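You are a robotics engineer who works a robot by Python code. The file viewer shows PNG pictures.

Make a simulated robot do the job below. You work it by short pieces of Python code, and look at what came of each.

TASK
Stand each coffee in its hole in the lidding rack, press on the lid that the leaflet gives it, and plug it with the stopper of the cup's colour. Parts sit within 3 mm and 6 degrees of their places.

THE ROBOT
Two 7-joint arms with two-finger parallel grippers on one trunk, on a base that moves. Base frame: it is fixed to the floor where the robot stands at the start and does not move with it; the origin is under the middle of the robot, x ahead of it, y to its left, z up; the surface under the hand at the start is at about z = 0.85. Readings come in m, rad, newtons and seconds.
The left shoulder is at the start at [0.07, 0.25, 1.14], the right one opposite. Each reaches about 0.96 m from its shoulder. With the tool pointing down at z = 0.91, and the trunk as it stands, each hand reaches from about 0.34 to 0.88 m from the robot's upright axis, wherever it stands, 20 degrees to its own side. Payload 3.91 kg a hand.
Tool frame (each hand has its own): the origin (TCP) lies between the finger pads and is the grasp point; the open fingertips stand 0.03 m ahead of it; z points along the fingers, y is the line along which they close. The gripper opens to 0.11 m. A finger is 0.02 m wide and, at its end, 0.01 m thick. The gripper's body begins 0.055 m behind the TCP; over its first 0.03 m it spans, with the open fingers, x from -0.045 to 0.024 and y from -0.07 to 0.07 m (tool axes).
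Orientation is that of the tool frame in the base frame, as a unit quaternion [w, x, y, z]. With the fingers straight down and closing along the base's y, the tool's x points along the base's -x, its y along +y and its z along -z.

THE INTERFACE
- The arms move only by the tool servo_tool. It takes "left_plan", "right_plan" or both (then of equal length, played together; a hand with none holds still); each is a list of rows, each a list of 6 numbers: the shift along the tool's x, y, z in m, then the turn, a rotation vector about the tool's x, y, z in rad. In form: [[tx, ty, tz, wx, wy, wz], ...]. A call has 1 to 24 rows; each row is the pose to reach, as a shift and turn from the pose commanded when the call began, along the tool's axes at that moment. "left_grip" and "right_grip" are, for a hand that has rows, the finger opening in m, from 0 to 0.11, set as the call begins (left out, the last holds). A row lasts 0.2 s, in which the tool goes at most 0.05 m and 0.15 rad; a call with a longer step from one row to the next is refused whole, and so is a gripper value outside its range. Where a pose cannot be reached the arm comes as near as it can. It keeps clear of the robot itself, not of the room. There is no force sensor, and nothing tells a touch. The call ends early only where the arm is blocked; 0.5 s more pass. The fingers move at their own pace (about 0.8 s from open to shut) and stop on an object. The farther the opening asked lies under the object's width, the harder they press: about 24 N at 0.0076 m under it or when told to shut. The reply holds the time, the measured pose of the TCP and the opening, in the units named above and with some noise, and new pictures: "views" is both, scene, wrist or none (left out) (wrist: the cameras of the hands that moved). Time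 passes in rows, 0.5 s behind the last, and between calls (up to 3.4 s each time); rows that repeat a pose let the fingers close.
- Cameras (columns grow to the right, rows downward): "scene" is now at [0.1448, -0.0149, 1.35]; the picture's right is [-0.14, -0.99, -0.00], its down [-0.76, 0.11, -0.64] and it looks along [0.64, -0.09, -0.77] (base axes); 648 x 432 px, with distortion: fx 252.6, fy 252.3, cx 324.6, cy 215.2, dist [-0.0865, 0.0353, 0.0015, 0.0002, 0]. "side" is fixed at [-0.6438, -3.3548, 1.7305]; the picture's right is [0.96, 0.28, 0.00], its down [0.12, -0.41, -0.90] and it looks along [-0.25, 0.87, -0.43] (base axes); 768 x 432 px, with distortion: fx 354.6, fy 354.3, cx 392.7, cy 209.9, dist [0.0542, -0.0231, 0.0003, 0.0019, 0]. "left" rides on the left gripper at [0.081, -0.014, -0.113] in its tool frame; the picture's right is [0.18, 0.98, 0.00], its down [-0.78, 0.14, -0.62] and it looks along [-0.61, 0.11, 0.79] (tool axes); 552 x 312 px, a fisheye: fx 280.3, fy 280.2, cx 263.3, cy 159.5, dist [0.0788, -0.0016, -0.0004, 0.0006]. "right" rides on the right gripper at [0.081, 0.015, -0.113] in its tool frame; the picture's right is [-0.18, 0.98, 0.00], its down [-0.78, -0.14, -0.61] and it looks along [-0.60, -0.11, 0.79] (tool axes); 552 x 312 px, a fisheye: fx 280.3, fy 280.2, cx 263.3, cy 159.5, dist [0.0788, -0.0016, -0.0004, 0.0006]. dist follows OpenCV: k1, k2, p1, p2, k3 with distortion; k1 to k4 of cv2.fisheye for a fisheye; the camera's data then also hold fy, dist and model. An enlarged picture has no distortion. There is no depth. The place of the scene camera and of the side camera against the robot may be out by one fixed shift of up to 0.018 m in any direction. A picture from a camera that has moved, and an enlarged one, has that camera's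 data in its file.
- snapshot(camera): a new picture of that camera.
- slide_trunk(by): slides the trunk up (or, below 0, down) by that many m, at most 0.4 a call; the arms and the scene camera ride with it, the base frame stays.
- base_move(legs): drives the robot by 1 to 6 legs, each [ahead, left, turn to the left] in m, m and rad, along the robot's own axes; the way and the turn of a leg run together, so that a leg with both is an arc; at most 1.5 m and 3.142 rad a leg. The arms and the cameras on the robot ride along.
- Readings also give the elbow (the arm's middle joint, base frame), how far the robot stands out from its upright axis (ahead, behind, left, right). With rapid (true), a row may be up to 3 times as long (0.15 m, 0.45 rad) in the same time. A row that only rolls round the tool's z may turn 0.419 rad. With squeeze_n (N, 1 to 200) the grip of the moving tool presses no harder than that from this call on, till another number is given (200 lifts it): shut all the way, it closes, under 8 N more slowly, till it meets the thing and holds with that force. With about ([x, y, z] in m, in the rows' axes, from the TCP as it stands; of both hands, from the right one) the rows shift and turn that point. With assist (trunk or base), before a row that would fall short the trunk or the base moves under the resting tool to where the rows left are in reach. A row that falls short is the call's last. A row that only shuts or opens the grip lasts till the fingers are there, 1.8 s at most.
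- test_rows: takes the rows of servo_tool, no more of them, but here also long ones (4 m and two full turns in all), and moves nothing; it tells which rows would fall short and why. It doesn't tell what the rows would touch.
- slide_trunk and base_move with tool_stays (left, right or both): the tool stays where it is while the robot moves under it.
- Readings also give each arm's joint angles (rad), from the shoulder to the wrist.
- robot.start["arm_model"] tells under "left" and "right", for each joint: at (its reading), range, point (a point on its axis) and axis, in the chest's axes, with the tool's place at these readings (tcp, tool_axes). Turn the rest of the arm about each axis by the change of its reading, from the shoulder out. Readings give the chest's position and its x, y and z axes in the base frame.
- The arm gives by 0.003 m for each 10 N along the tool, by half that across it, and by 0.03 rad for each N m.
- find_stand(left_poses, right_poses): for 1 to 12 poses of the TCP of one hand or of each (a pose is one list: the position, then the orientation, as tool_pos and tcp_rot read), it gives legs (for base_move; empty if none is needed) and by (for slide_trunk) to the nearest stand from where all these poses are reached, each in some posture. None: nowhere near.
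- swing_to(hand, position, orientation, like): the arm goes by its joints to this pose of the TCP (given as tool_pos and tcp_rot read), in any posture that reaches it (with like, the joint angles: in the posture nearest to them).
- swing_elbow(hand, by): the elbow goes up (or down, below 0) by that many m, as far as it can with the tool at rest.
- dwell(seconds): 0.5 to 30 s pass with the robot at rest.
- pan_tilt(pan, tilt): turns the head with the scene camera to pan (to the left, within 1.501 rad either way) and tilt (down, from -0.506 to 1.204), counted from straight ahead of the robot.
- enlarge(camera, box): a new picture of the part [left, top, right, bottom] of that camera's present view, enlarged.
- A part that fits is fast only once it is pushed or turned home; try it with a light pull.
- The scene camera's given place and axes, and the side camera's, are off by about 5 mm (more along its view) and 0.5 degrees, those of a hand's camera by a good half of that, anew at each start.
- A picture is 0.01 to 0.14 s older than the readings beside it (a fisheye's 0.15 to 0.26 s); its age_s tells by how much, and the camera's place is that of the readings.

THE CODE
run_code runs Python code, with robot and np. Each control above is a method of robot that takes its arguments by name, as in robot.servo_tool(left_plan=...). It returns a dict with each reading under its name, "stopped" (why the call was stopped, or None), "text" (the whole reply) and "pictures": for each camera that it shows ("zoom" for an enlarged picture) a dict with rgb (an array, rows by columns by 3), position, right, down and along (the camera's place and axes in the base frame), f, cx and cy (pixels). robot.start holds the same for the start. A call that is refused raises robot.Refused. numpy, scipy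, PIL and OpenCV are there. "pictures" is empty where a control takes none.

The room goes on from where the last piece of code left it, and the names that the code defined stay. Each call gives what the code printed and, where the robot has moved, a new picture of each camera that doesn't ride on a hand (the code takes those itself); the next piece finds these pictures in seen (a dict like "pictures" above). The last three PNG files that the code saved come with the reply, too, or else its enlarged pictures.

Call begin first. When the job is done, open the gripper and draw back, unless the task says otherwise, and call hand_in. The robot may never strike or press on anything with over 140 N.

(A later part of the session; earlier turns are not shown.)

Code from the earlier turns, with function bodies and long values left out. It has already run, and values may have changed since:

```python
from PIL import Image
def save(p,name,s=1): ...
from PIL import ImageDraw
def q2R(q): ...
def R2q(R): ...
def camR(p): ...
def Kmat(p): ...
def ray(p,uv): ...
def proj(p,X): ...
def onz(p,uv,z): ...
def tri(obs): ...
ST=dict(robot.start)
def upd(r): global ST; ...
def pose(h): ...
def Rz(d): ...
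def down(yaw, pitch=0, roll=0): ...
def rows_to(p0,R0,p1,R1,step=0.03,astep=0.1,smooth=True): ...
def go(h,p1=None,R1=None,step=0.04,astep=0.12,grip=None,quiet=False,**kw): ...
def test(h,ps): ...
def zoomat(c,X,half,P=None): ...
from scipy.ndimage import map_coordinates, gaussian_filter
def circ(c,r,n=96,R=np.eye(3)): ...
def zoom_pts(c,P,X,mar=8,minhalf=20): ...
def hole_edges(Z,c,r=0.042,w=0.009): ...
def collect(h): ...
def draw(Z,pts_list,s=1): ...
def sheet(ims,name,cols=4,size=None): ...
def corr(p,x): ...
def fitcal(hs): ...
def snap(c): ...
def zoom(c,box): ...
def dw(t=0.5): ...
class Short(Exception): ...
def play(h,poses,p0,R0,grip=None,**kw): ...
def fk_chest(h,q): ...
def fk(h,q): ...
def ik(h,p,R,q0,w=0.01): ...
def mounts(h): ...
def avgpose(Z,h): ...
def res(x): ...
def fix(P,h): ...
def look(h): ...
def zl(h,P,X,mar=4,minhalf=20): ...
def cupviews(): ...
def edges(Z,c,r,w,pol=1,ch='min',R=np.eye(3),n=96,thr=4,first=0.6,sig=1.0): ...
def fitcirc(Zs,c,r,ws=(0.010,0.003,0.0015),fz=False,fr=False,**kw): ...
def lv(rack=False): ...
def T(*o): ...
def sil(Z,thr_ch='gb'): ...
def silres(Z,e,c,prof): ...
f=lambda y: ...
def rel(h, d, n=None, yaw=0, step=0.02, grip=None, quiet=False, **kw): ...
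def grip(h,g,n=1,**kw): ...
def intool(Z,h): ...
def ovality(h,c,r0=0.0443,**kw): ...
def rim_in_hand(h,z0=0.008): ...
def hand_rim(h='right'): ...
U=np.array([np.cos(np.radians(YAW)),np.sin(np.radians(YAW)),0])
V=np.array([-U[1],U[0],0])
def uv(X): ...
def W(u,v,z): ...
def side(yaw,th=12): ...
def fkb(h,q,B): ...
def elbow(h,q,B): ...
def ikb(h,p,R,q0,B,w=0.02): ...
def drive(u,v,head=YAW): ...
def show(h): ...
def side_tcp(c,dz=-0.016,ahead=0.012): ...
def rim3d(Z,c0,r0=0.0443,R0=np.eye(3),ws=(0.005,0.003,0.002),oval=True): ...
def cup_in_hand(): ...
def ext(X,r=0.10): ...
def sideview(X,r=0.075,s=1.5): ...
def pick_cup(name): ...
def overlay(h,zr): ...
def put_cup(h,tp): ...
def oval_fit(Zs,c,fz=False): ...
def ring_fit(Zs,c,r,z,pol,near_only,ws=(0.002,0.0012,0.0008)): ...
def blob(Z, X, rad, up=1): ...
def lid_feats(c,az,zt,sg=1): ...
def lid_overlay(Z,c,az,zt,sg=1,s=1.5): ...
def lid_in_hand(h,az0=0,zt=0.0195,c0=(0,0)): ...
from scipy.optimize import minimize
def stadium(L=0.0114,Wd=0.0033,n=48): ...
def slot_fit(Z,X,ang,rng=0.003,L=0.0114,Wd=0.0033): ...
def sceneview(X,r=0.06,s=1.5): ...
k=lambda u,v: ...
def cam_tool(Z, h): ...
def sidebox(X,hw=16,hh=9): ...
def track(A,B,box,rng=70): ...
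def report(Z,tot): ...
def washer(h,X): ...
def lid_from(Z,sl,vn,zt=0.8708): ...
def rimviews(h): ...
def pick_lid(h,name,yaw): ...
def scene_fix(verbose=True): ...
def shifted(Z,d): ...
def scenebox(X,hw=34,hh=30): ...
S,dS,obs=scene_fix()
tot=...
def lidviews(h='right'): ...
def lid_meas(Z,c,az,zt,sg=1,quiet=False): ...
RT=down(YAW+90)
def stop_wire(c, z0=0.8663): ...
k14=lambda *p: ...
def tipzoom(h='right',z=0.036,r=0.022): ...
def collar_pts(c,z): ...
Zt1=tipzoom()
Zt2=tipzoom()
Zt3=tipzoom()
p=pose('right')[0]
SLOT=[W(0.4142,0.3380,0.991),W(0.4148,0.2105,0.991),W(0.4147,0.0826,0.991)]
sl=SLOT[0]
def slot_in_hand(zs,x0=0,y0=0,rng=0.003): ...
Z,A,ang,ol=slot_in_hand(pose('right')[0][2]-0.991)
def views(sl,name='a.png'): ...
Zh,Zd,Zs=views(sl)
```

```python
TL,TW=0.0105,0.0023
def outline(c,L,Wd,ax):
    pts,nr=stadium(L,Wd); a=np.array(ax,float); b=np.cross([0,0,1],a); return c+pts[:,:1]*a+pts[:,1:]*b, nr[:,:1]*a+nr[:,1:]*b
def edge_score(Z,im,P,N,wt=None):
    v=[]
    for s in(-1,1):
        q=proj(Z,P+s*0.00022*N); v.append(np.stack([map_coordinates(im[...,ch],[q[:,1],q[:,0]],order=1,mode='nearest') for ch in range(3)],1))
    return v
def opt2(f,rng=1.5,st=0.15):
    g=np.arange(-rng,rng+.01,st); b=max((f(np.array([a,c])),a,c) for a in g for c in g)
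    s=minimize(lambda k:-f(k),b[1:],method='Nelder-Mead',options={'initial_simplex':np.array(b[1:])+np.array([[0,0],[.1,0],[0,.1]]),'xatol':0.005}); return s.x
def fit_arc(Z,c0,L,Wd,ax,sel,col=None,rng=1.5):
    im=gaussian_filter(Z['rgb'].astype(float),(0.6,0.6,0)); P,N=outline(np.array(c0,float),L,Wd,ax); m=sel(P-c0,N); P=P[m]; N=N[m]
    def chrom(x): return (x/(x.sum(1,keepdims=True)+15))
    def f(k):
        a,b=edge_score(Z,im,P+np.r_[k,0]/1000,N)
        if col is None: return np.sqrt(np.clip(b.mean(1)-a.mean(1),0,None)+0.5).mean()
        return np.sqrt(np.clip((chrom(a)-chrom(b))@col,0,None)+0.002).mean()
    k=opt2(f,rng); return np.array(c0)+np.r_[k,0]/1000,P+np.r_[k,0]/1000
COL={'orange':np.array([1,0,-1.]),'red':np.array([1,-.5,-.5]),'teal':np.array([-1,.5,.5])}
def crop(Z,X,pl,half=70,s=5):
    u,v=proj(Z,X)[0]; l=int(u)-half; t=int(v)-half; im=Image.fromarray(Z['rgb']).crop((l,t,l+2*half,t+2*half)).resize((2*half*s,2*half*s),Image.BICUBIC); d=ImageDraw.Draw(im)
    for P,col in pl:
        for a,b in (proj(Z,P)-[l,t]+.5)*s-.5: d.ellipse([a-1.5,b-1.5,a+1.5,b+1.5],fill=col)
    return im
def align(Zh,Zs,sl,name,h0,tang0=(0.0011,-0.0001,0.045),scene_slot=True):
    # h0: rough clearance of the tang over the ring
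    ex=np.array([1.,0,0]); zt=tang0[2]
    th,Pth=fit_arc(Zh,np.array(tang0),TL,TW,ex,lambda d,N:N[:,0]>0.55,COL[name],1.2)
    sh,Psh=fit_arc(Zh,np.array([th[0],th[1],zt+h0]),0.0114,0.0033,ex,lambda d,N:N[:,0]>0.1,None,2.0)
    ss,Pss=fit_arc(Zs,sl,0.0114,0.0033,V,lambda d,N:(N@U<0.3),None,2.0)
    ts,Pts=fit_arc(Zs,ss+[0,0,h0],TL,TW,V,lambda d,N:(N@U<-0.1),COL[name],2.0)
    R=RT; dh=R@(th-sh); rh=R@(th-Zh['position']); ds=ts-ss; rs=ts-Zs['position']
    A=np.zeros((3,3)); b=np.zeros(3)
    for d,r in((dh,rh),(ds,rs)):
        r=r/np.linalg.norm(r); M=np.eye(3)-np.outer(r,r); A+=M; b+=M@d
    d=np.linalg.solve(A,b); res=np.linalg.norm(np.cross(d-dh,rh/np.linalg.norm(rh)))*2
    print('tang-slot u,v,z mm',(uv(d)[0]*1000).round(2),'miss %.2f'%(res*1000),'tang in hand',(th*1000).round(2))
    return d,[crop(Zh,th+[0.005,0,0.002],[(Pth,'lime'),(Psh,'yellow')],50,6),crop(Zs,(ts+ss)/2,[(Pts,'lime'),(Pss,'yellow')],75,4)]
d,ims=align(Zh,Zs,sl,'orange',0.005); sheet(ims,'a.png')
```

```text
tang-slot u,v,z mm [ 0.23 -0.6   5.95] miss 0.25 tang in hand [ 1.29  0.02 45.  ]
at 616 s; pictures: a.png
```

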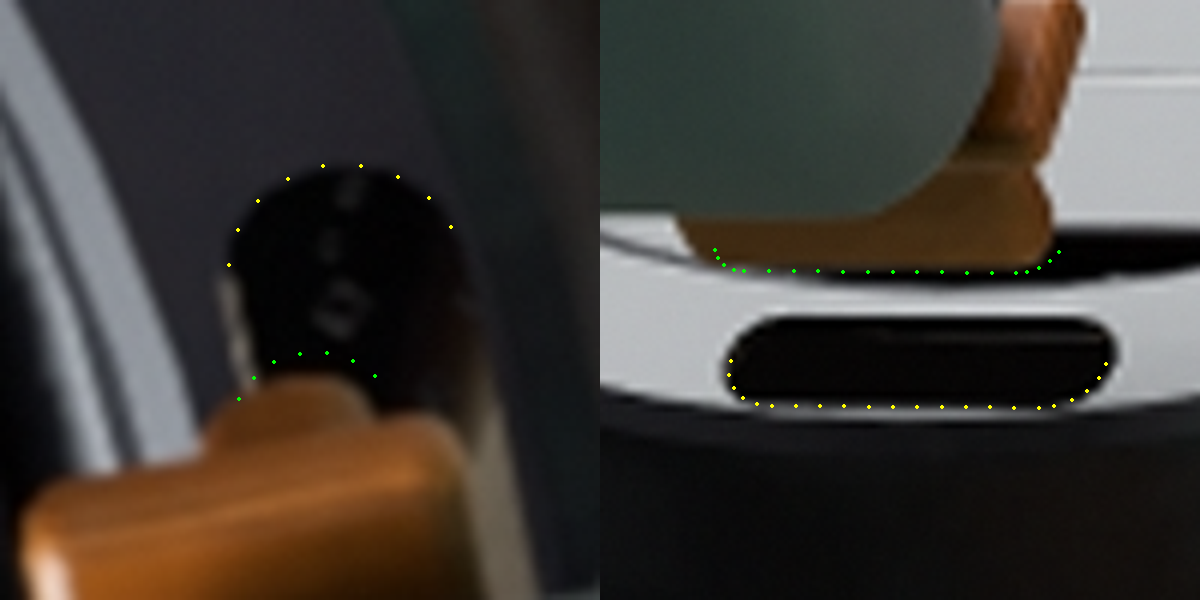

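```python
SL_L,SL_W=0.0117,0.0034
def fit_arc(Z,c0,L,Wd,ax,sel,col=None,rng=1.5):
    im=gaussian_filter(Z['rgb'].astype(float),(0.6,0.6,0)); P,N=outline(np.array(c0,float),L,Wd,ax); m=sel(P-c0,N); P=P[m]; N=N[m]
    def f(k):
        a,b=edge_score(Z,im,P+np.r_[k,0]/1000,N)
        if col is None: return np.sqrt(np.clip(b.mean(1)-a.mean(1),0,None)+0.5).mean()
        return np.sqrt(np.clip((a-b)@col,0,None)+0.5).mean()
    k=opt2(f,rng); return np.array(c0)+np.r_[k,0]/1000,P+np.r_[k,0]/1000
def align(Zh,Zs,sl,name,h0,tang0=(0.0009,-0.0001,0.045),th=None):
    ex=np.array([1.,0,0]); zt=tang0[2]
    if th is None: th,Pth=fit_arc(Zh,np.array(tang0),TL,TW,ex,lambda d,N:N[:,0]>0.55,COL[name],0.75)
    else: Pth=outline(th,TL,TW,ex)[0]
    sh,Psh=fit_arc(Zh,np.array([th[0],th[1],zt+h0]),SL_L,SL_W,ex,lambda d,N:N[:,0]>0.1,None,2.0)
    ss,Pss=fit_arc(Zs,sl,SL_L,SL_W,V,lambda d,N:(N@U<0.3),None,2.0)
    ts,Pts=fit_arc(Zs,ss+[0,0,h0],TL,TW,V,lambda d,N:(N@U<-0.1),COL[name],2.0)
    R=RT; dh=R@(th-sh); rh=R@(th-Zh['position']); ds=ts-ss; rs=ts-Zs['position']
    A=np.zeros((3,3)); b=np.zeros(3)
    for d,r in((dh,rh),(ds,rs)):
        r=r/np.linalg.norm(r); M=np.eye(3)-np.outer(r,r); A+=M; b+=M@d
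    d=np.linalg.solve(A,b); res=np.linalg.norm(np.cross(d-dh,rh/np.linalg.norm(rh)))*2
    print('tang-slot u,v,z mm',(uv(d)[0]*1000).round(2),'miss %.2f'%(res*1000),'tang in hand',(th*1000).round(2))
    return d,[crop(Zh,th+[0.005,0,0.002],[(Pth,'lime'),(Psh,'yellow')],50,6),crop(Zs,(ts+ss)/2,[(Pts,'lime'),(Pss,'yellow')],75,4)]
d,ims=align(Zh,Zs,sl,'orange',0.006); sheet(ims,'a.png')
```

```text
tang-slot u,v,z mm [0.71 0.04 5.34] miss 0.06 tang in hand [ 1.01 -0.38 45.  ]
at 616 s; pictures: a.png
```

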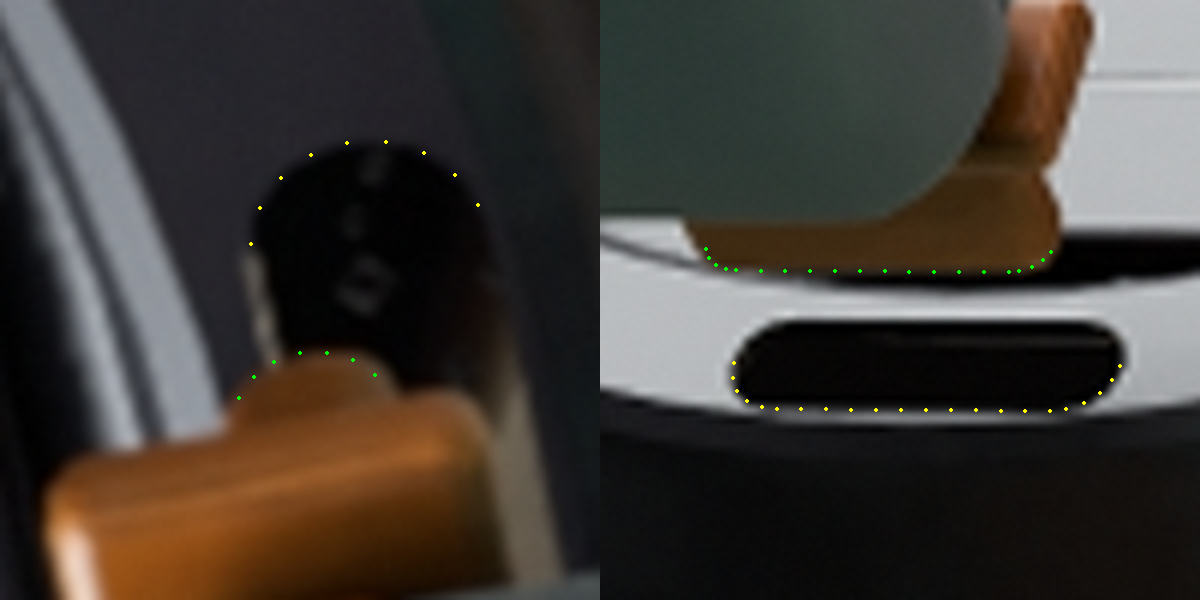

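```python
TW=0.0026; TL=0.0106
rel('right',-0.00058*U+[0,0,-0.003],step=0.0015); dw()
Zh,Zd,Zs=views(sl,'b.png'); d,ims=align(Zh,Zs,sl,'orange',0.0025); sheet(ims,'a.png')
```

```text
right xyz [0.5061 0.1754 1.0397] uv [0.4138 0.3401] ypr [69.8   0.28  0.2 ] gap 0.0019 q [ 1.89 -0.07 -1.66  1.68  1.88 -1.44  0.15]
tang-slot u,v,z mm [0.02 0.35 2.08] miss 0.09 tang in hand [ 0.94 -0.36 45.  ]
at 617 s; pictures: scene, side, b.png, a.png
```

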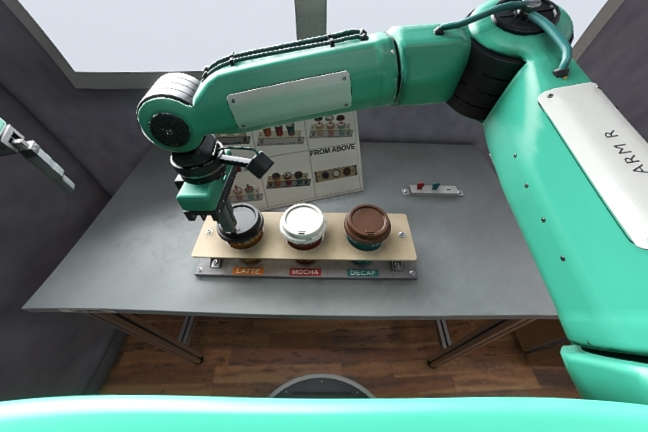

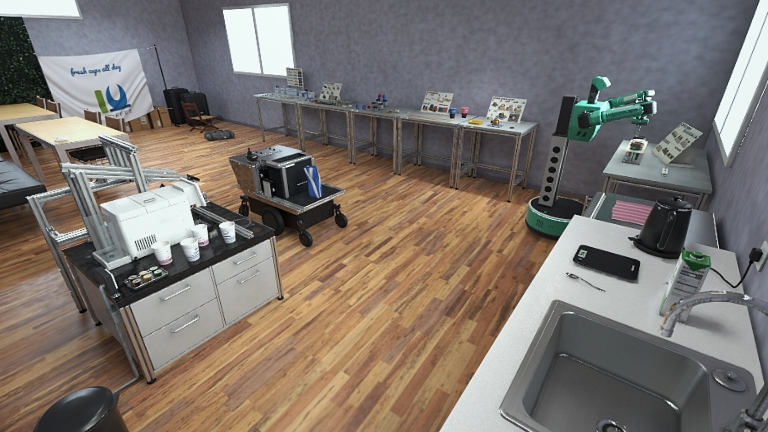

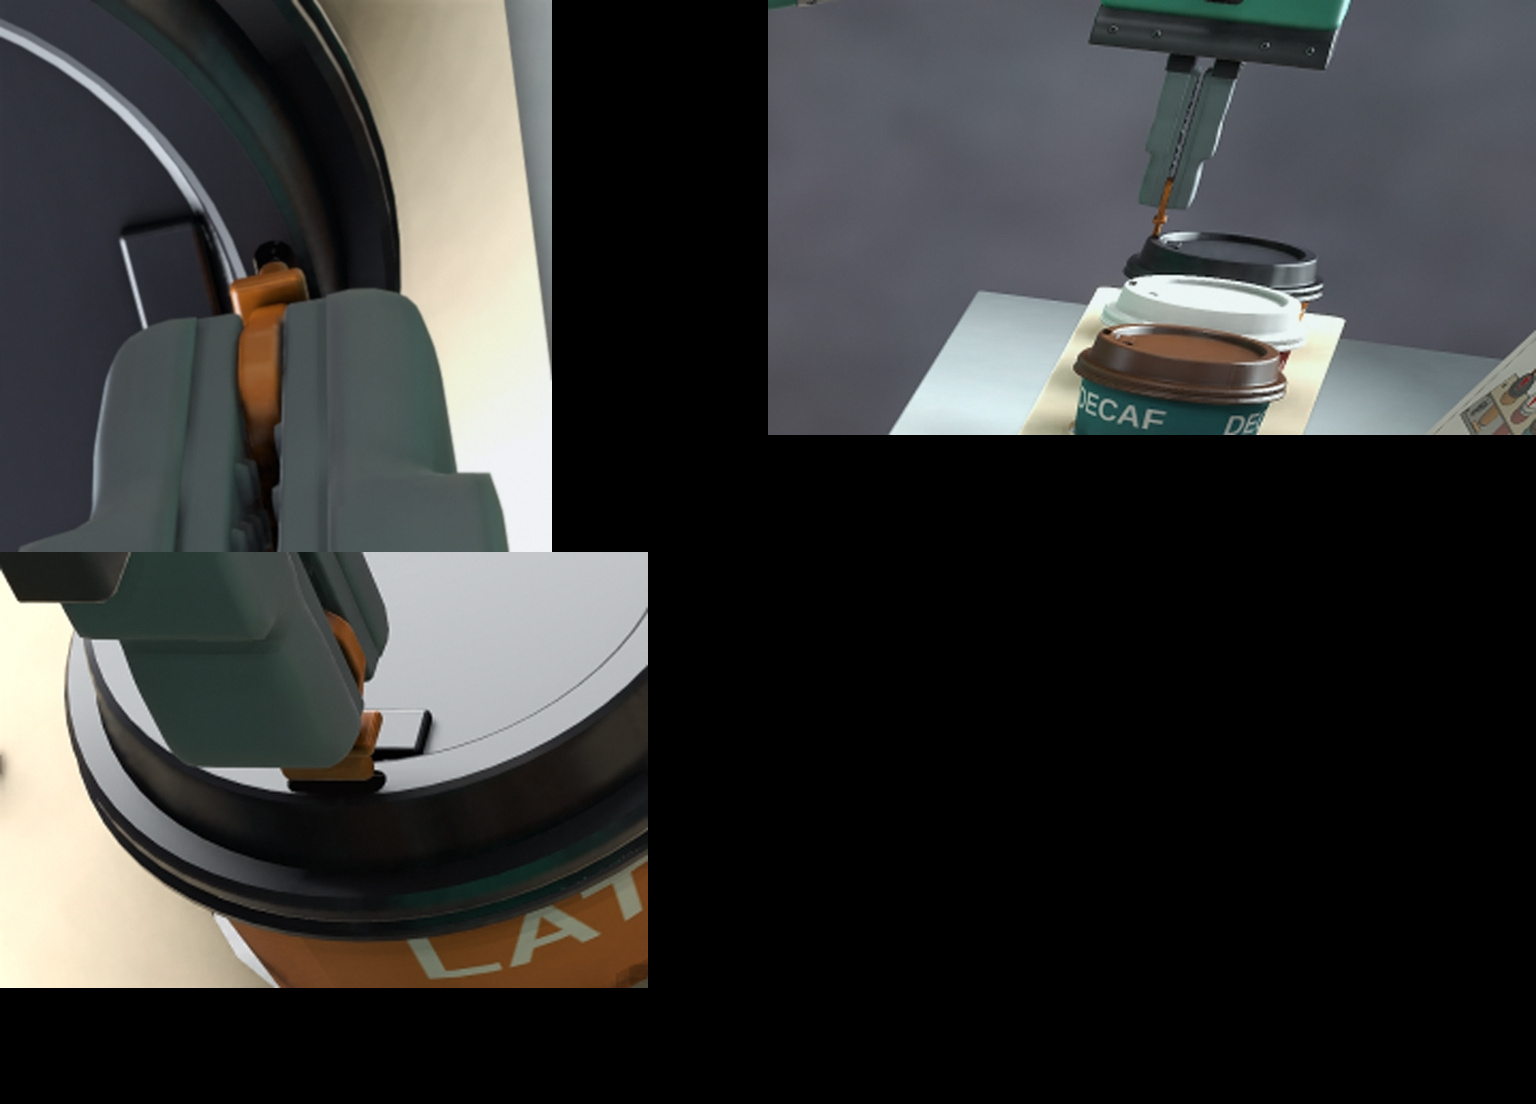

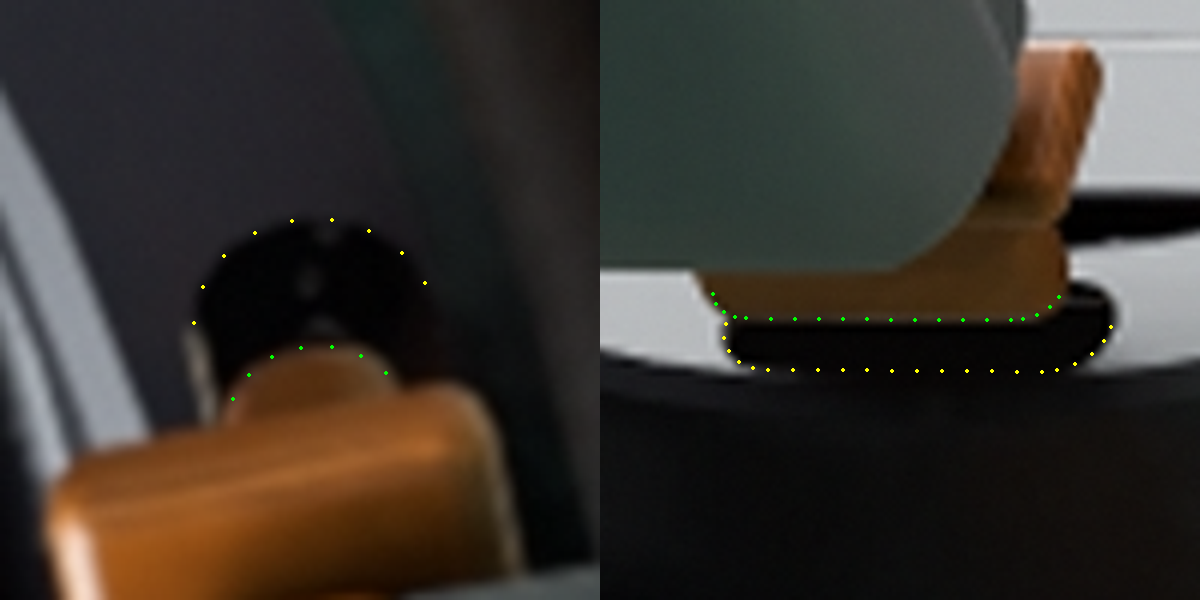

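```python
Zd0=Zd; Zs0=Zs
pz=proj(Zd0,[sl,sl-[0,0,0.001]]); PXZ=(pz[1]-pz[0])[1]
TB=[(325,10,560,65),(420,232,550,275)]
def step_in(dz,dl=np.zeros(3)):
    global tot
    rel('right',dl+[0,0,-dz],step=0.0012,quiet=True); dw(); tot+=dz
    Zh,Zd,Zs=views(sl,'b.png'); o=[track(Zd0,Zd,b,30) for b in TB]
    print('cmd %.1f'%(tot*1000),'hand,lid dz',[round(float(a[1]/PXZ),2) for a,m in o],'dx',[round(float(a[0]),1) for a,m in o],'gap',ST['right_finger_gap'])
    return [crop(Zh,[0.006,0,0.043],[],55,4),crop(Zs,sl,[],73,3),crop(Zd,sl-0.009*U-[0,0,0.003],[],36,6)]
tot=0; ims=[]
ims+=step_in(0.0035,-0.0003*V)
ims+=step_in(0.002)
sheet(ims,'a.png',3)
```

```text
cmd 3.5 hand,lid dz [3.35, 0.0] dx [-1.2, 0.0] gap 0.0019
cmd 5.5 hand,lid dz [5.35, 0.0] dx [-3.4, 0.0] gap 0.0019
at 620 s; pictures: scene, side, b.png, a.png
```

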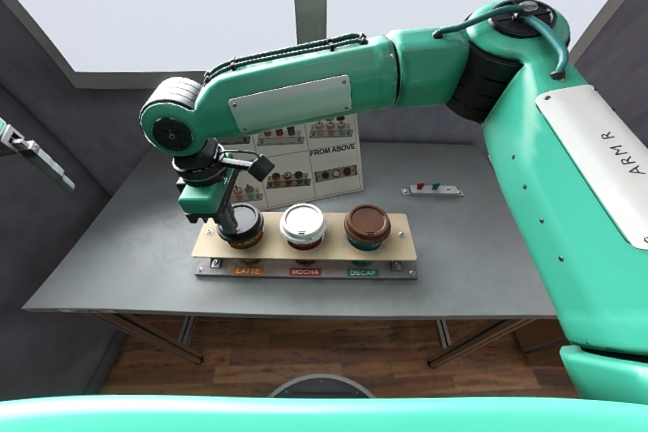

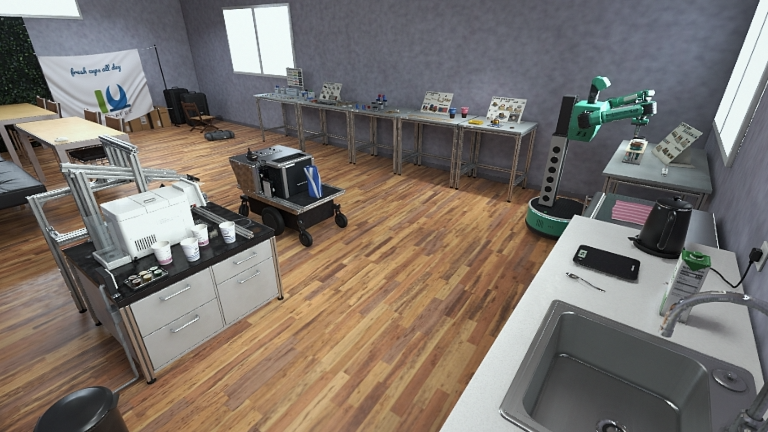

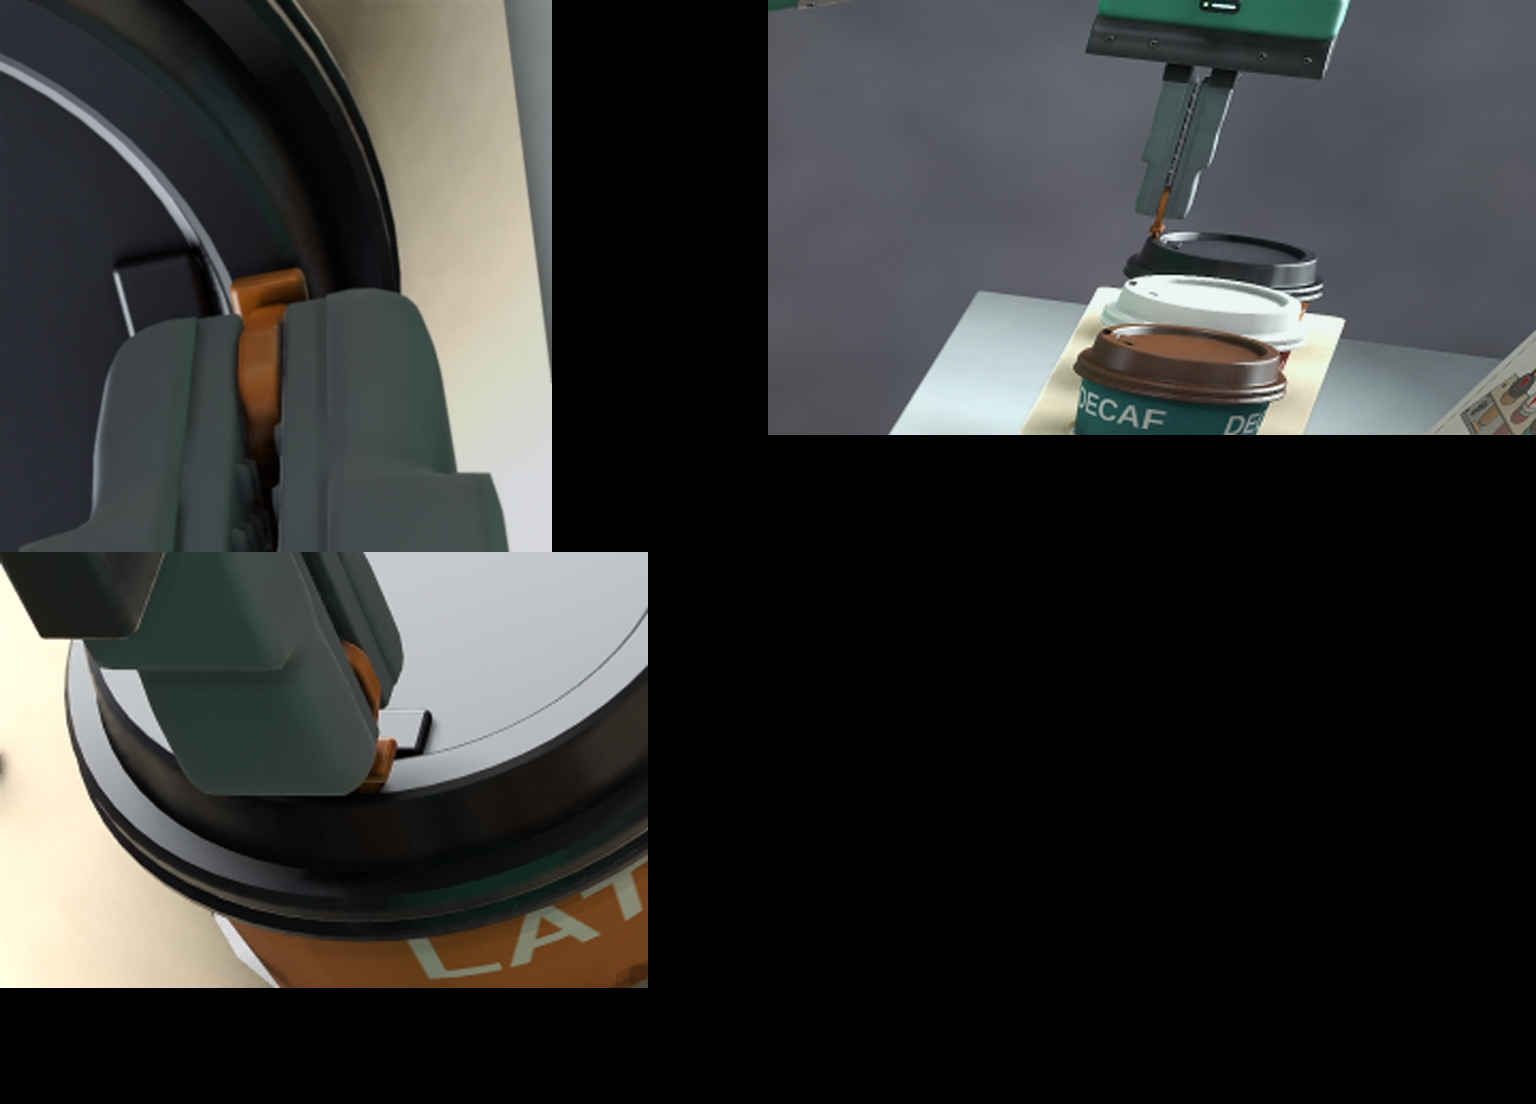

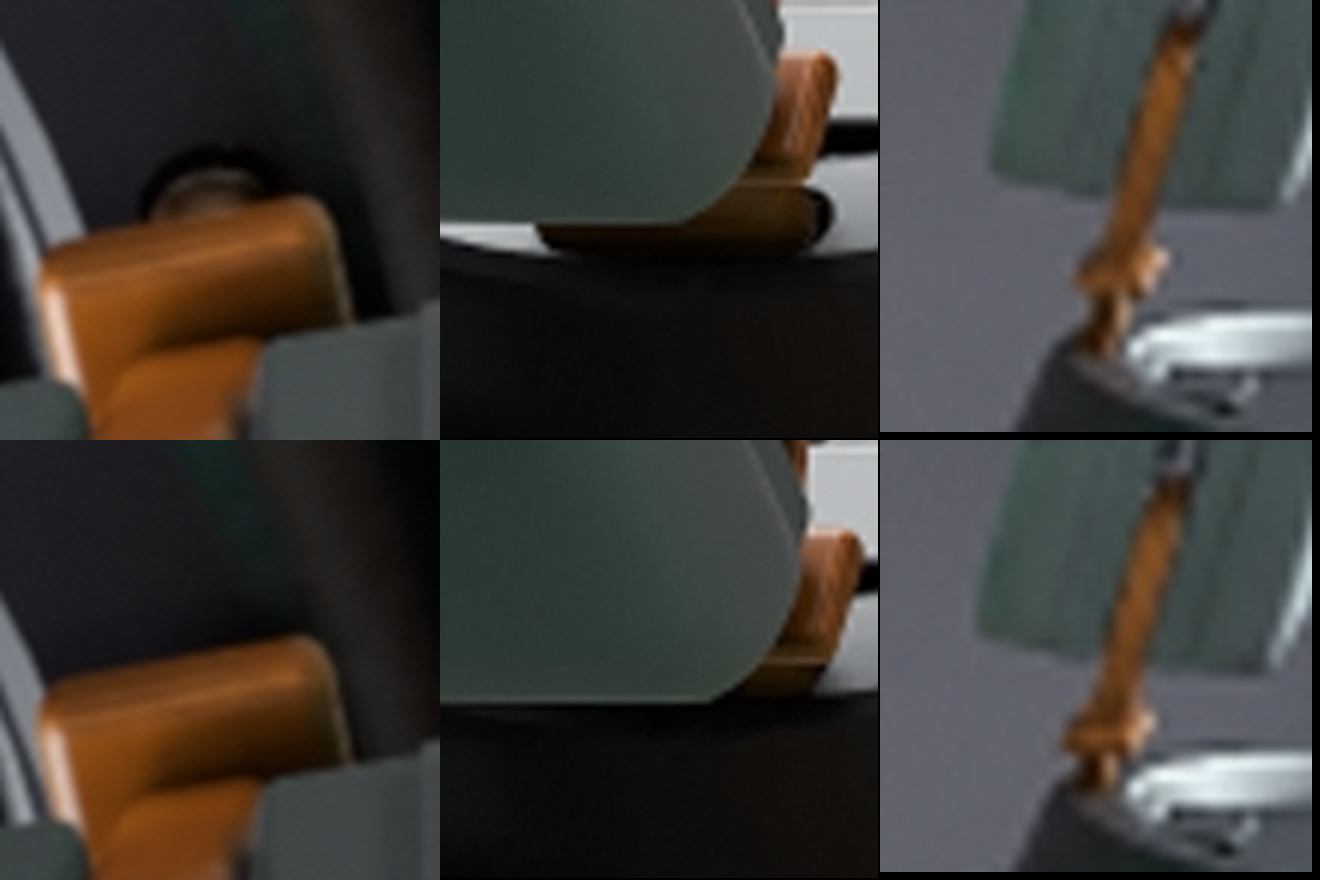

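```python
ims=[]
ims+=step_in(0.002)
ims+=step_in(0.0015)
ims+=step_in(0.0015)
ims+=step_in(0.0012)
sheet(ims,'a.png',3)
```

```text
cmd 7.5 hand,lid dz [7.24, -0.01] dx [-4.0, -0.1] gap 0.0019
cmd 9.0 hand,lid dz [8.73, -0.01] dx [-4.3, -0.1] gap 0.0019
cmd 10.5 hand,lid dz [9.37, -0.0] dx [-4.6, -0.3] gap 0.0019
cmd 11.7 hand,lid dz [9.4, -0.02] dx [-5.0, -0.5] gap 0.0019
at 625 s; pictures: scene, side, b.png, a.png
```

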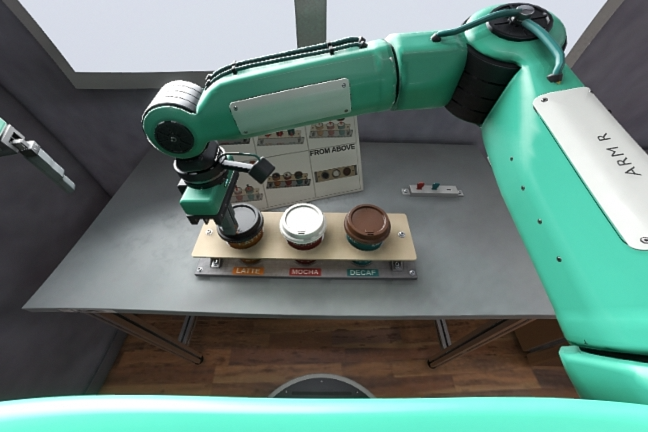

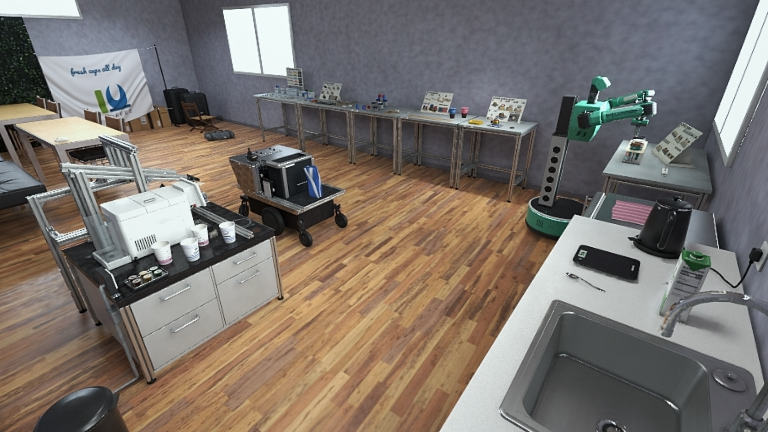

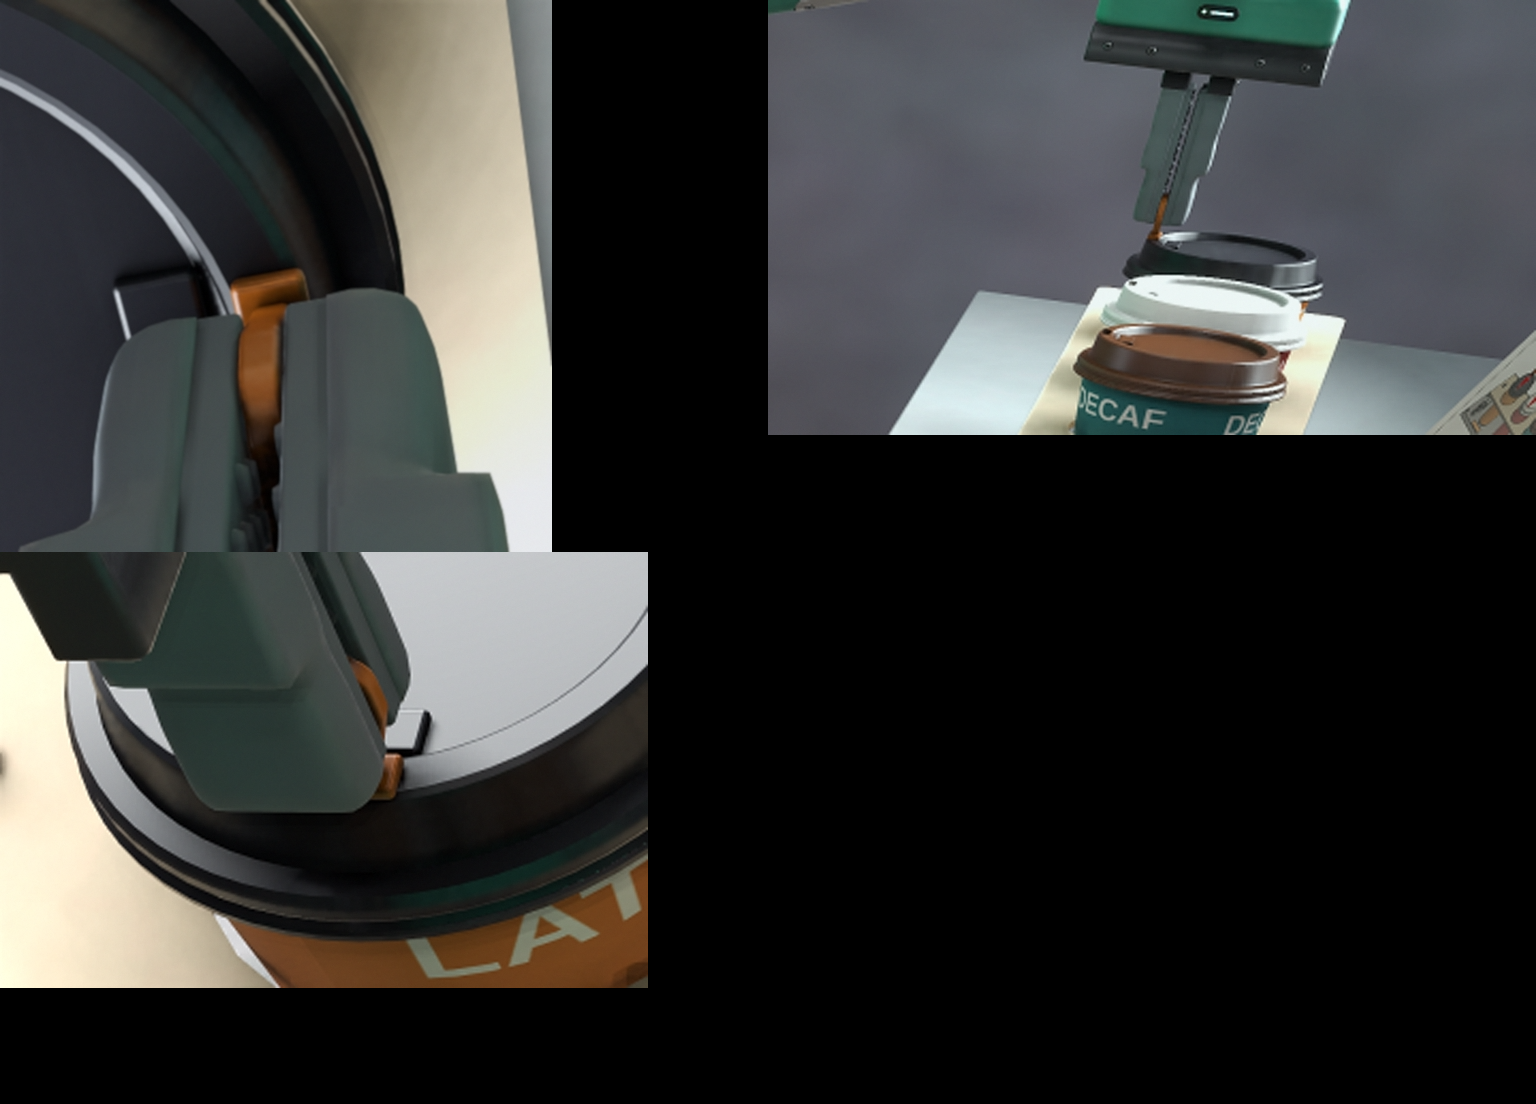

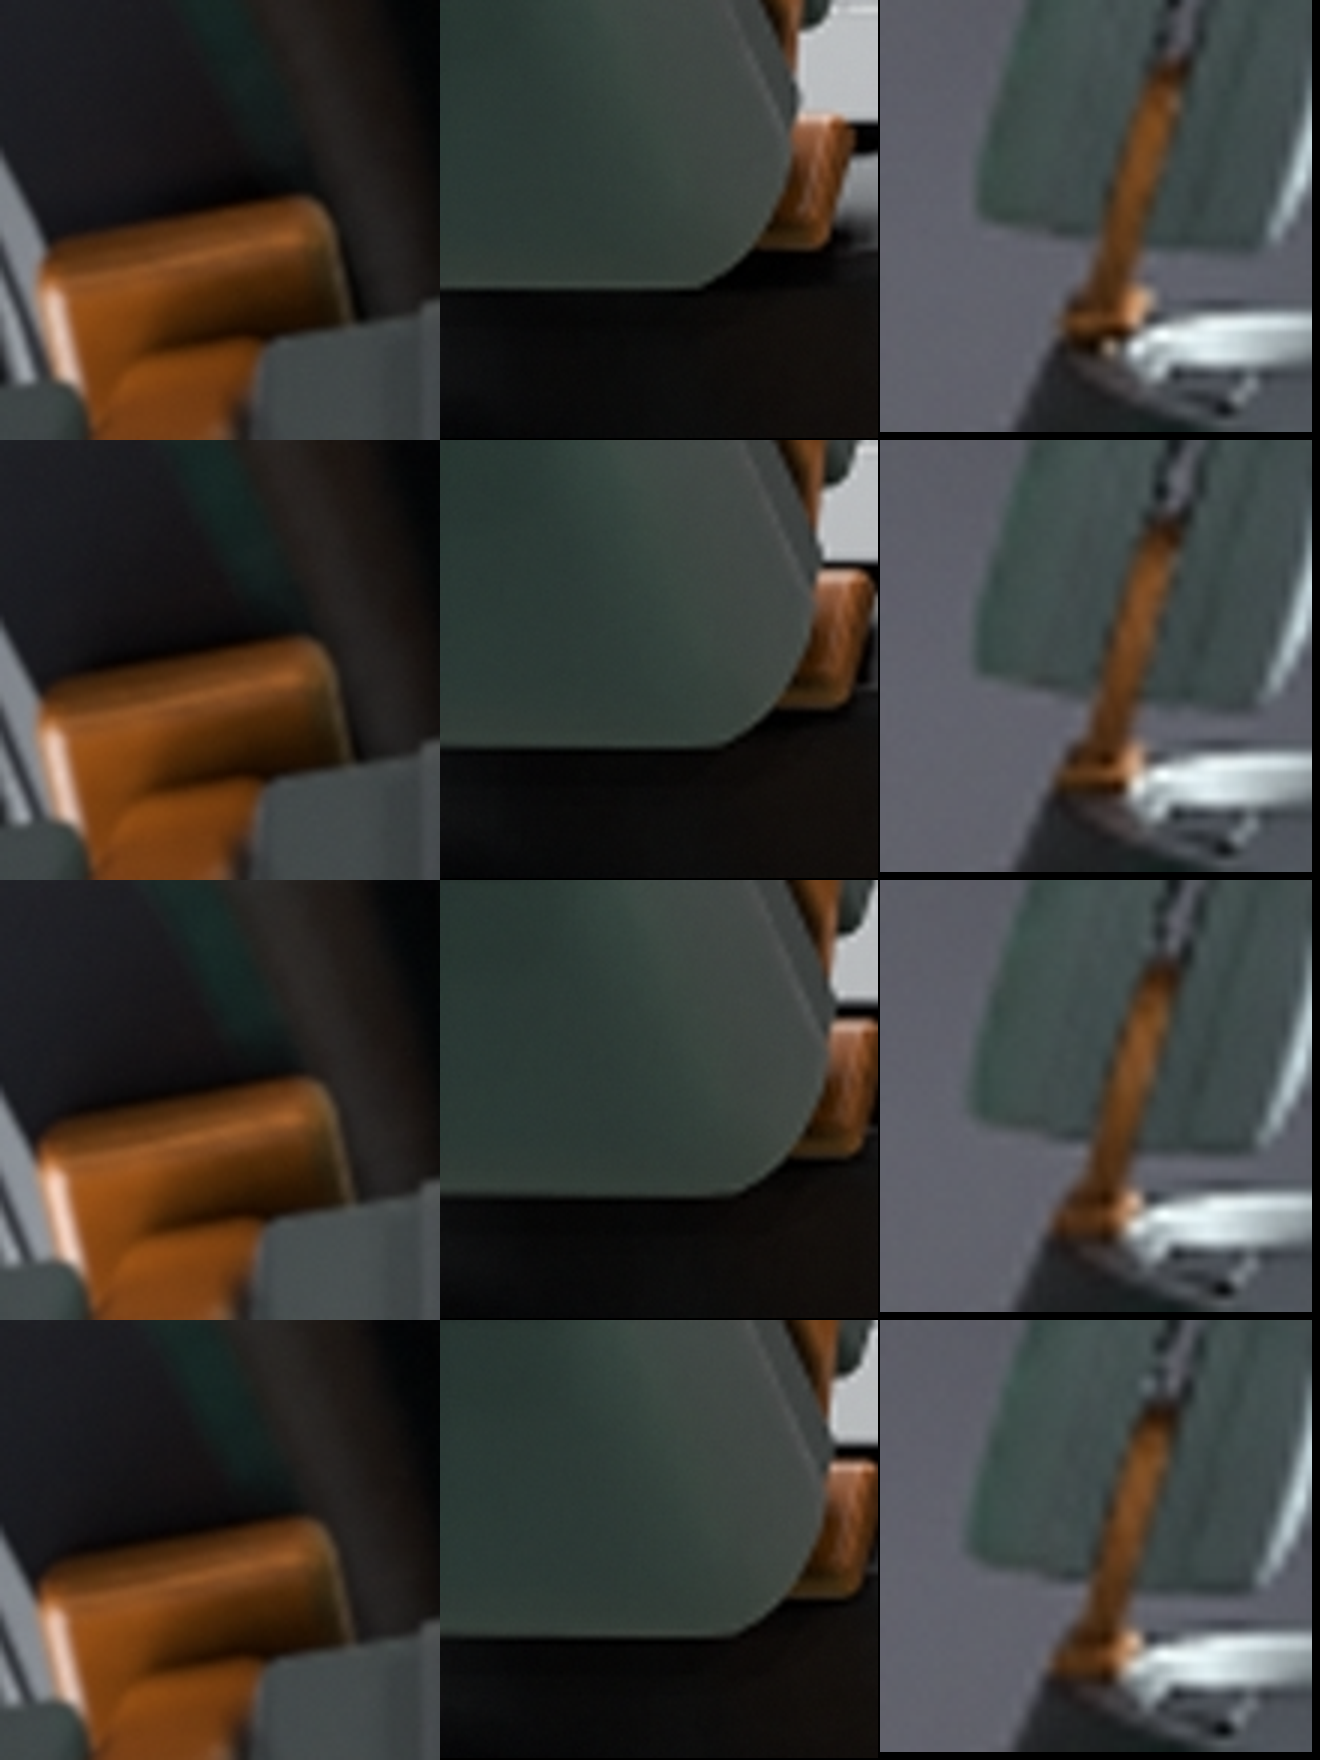

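```python
TB=[(325,10,560,65),(420,232,550,275),(358,245,400,272)]
ims=[]
ims+=step_in(0.0014)
ims+=step_in(-0.0035)
ims+=step_in(-0.0015)
sheet(ims,'a.png',3)
```

```text
cmd 13.1 hand,lid dz [9.4, -0.03, -0.11] dx [-5.3, -0.6, -0.3] gap 0.0019
cmd 9.6 hand,lid dz [9.32, -0.01, -0.09] dx [-4.7, -0.3, -0.1] gap 0.0019
cmd 8.1 hand,lid dz [9.25, -0.01, -0.11] dx [-4.5, -0.2, -0.0] gap 0.0019
at 629 s; pictures: scene, side, b.png, a.png
```

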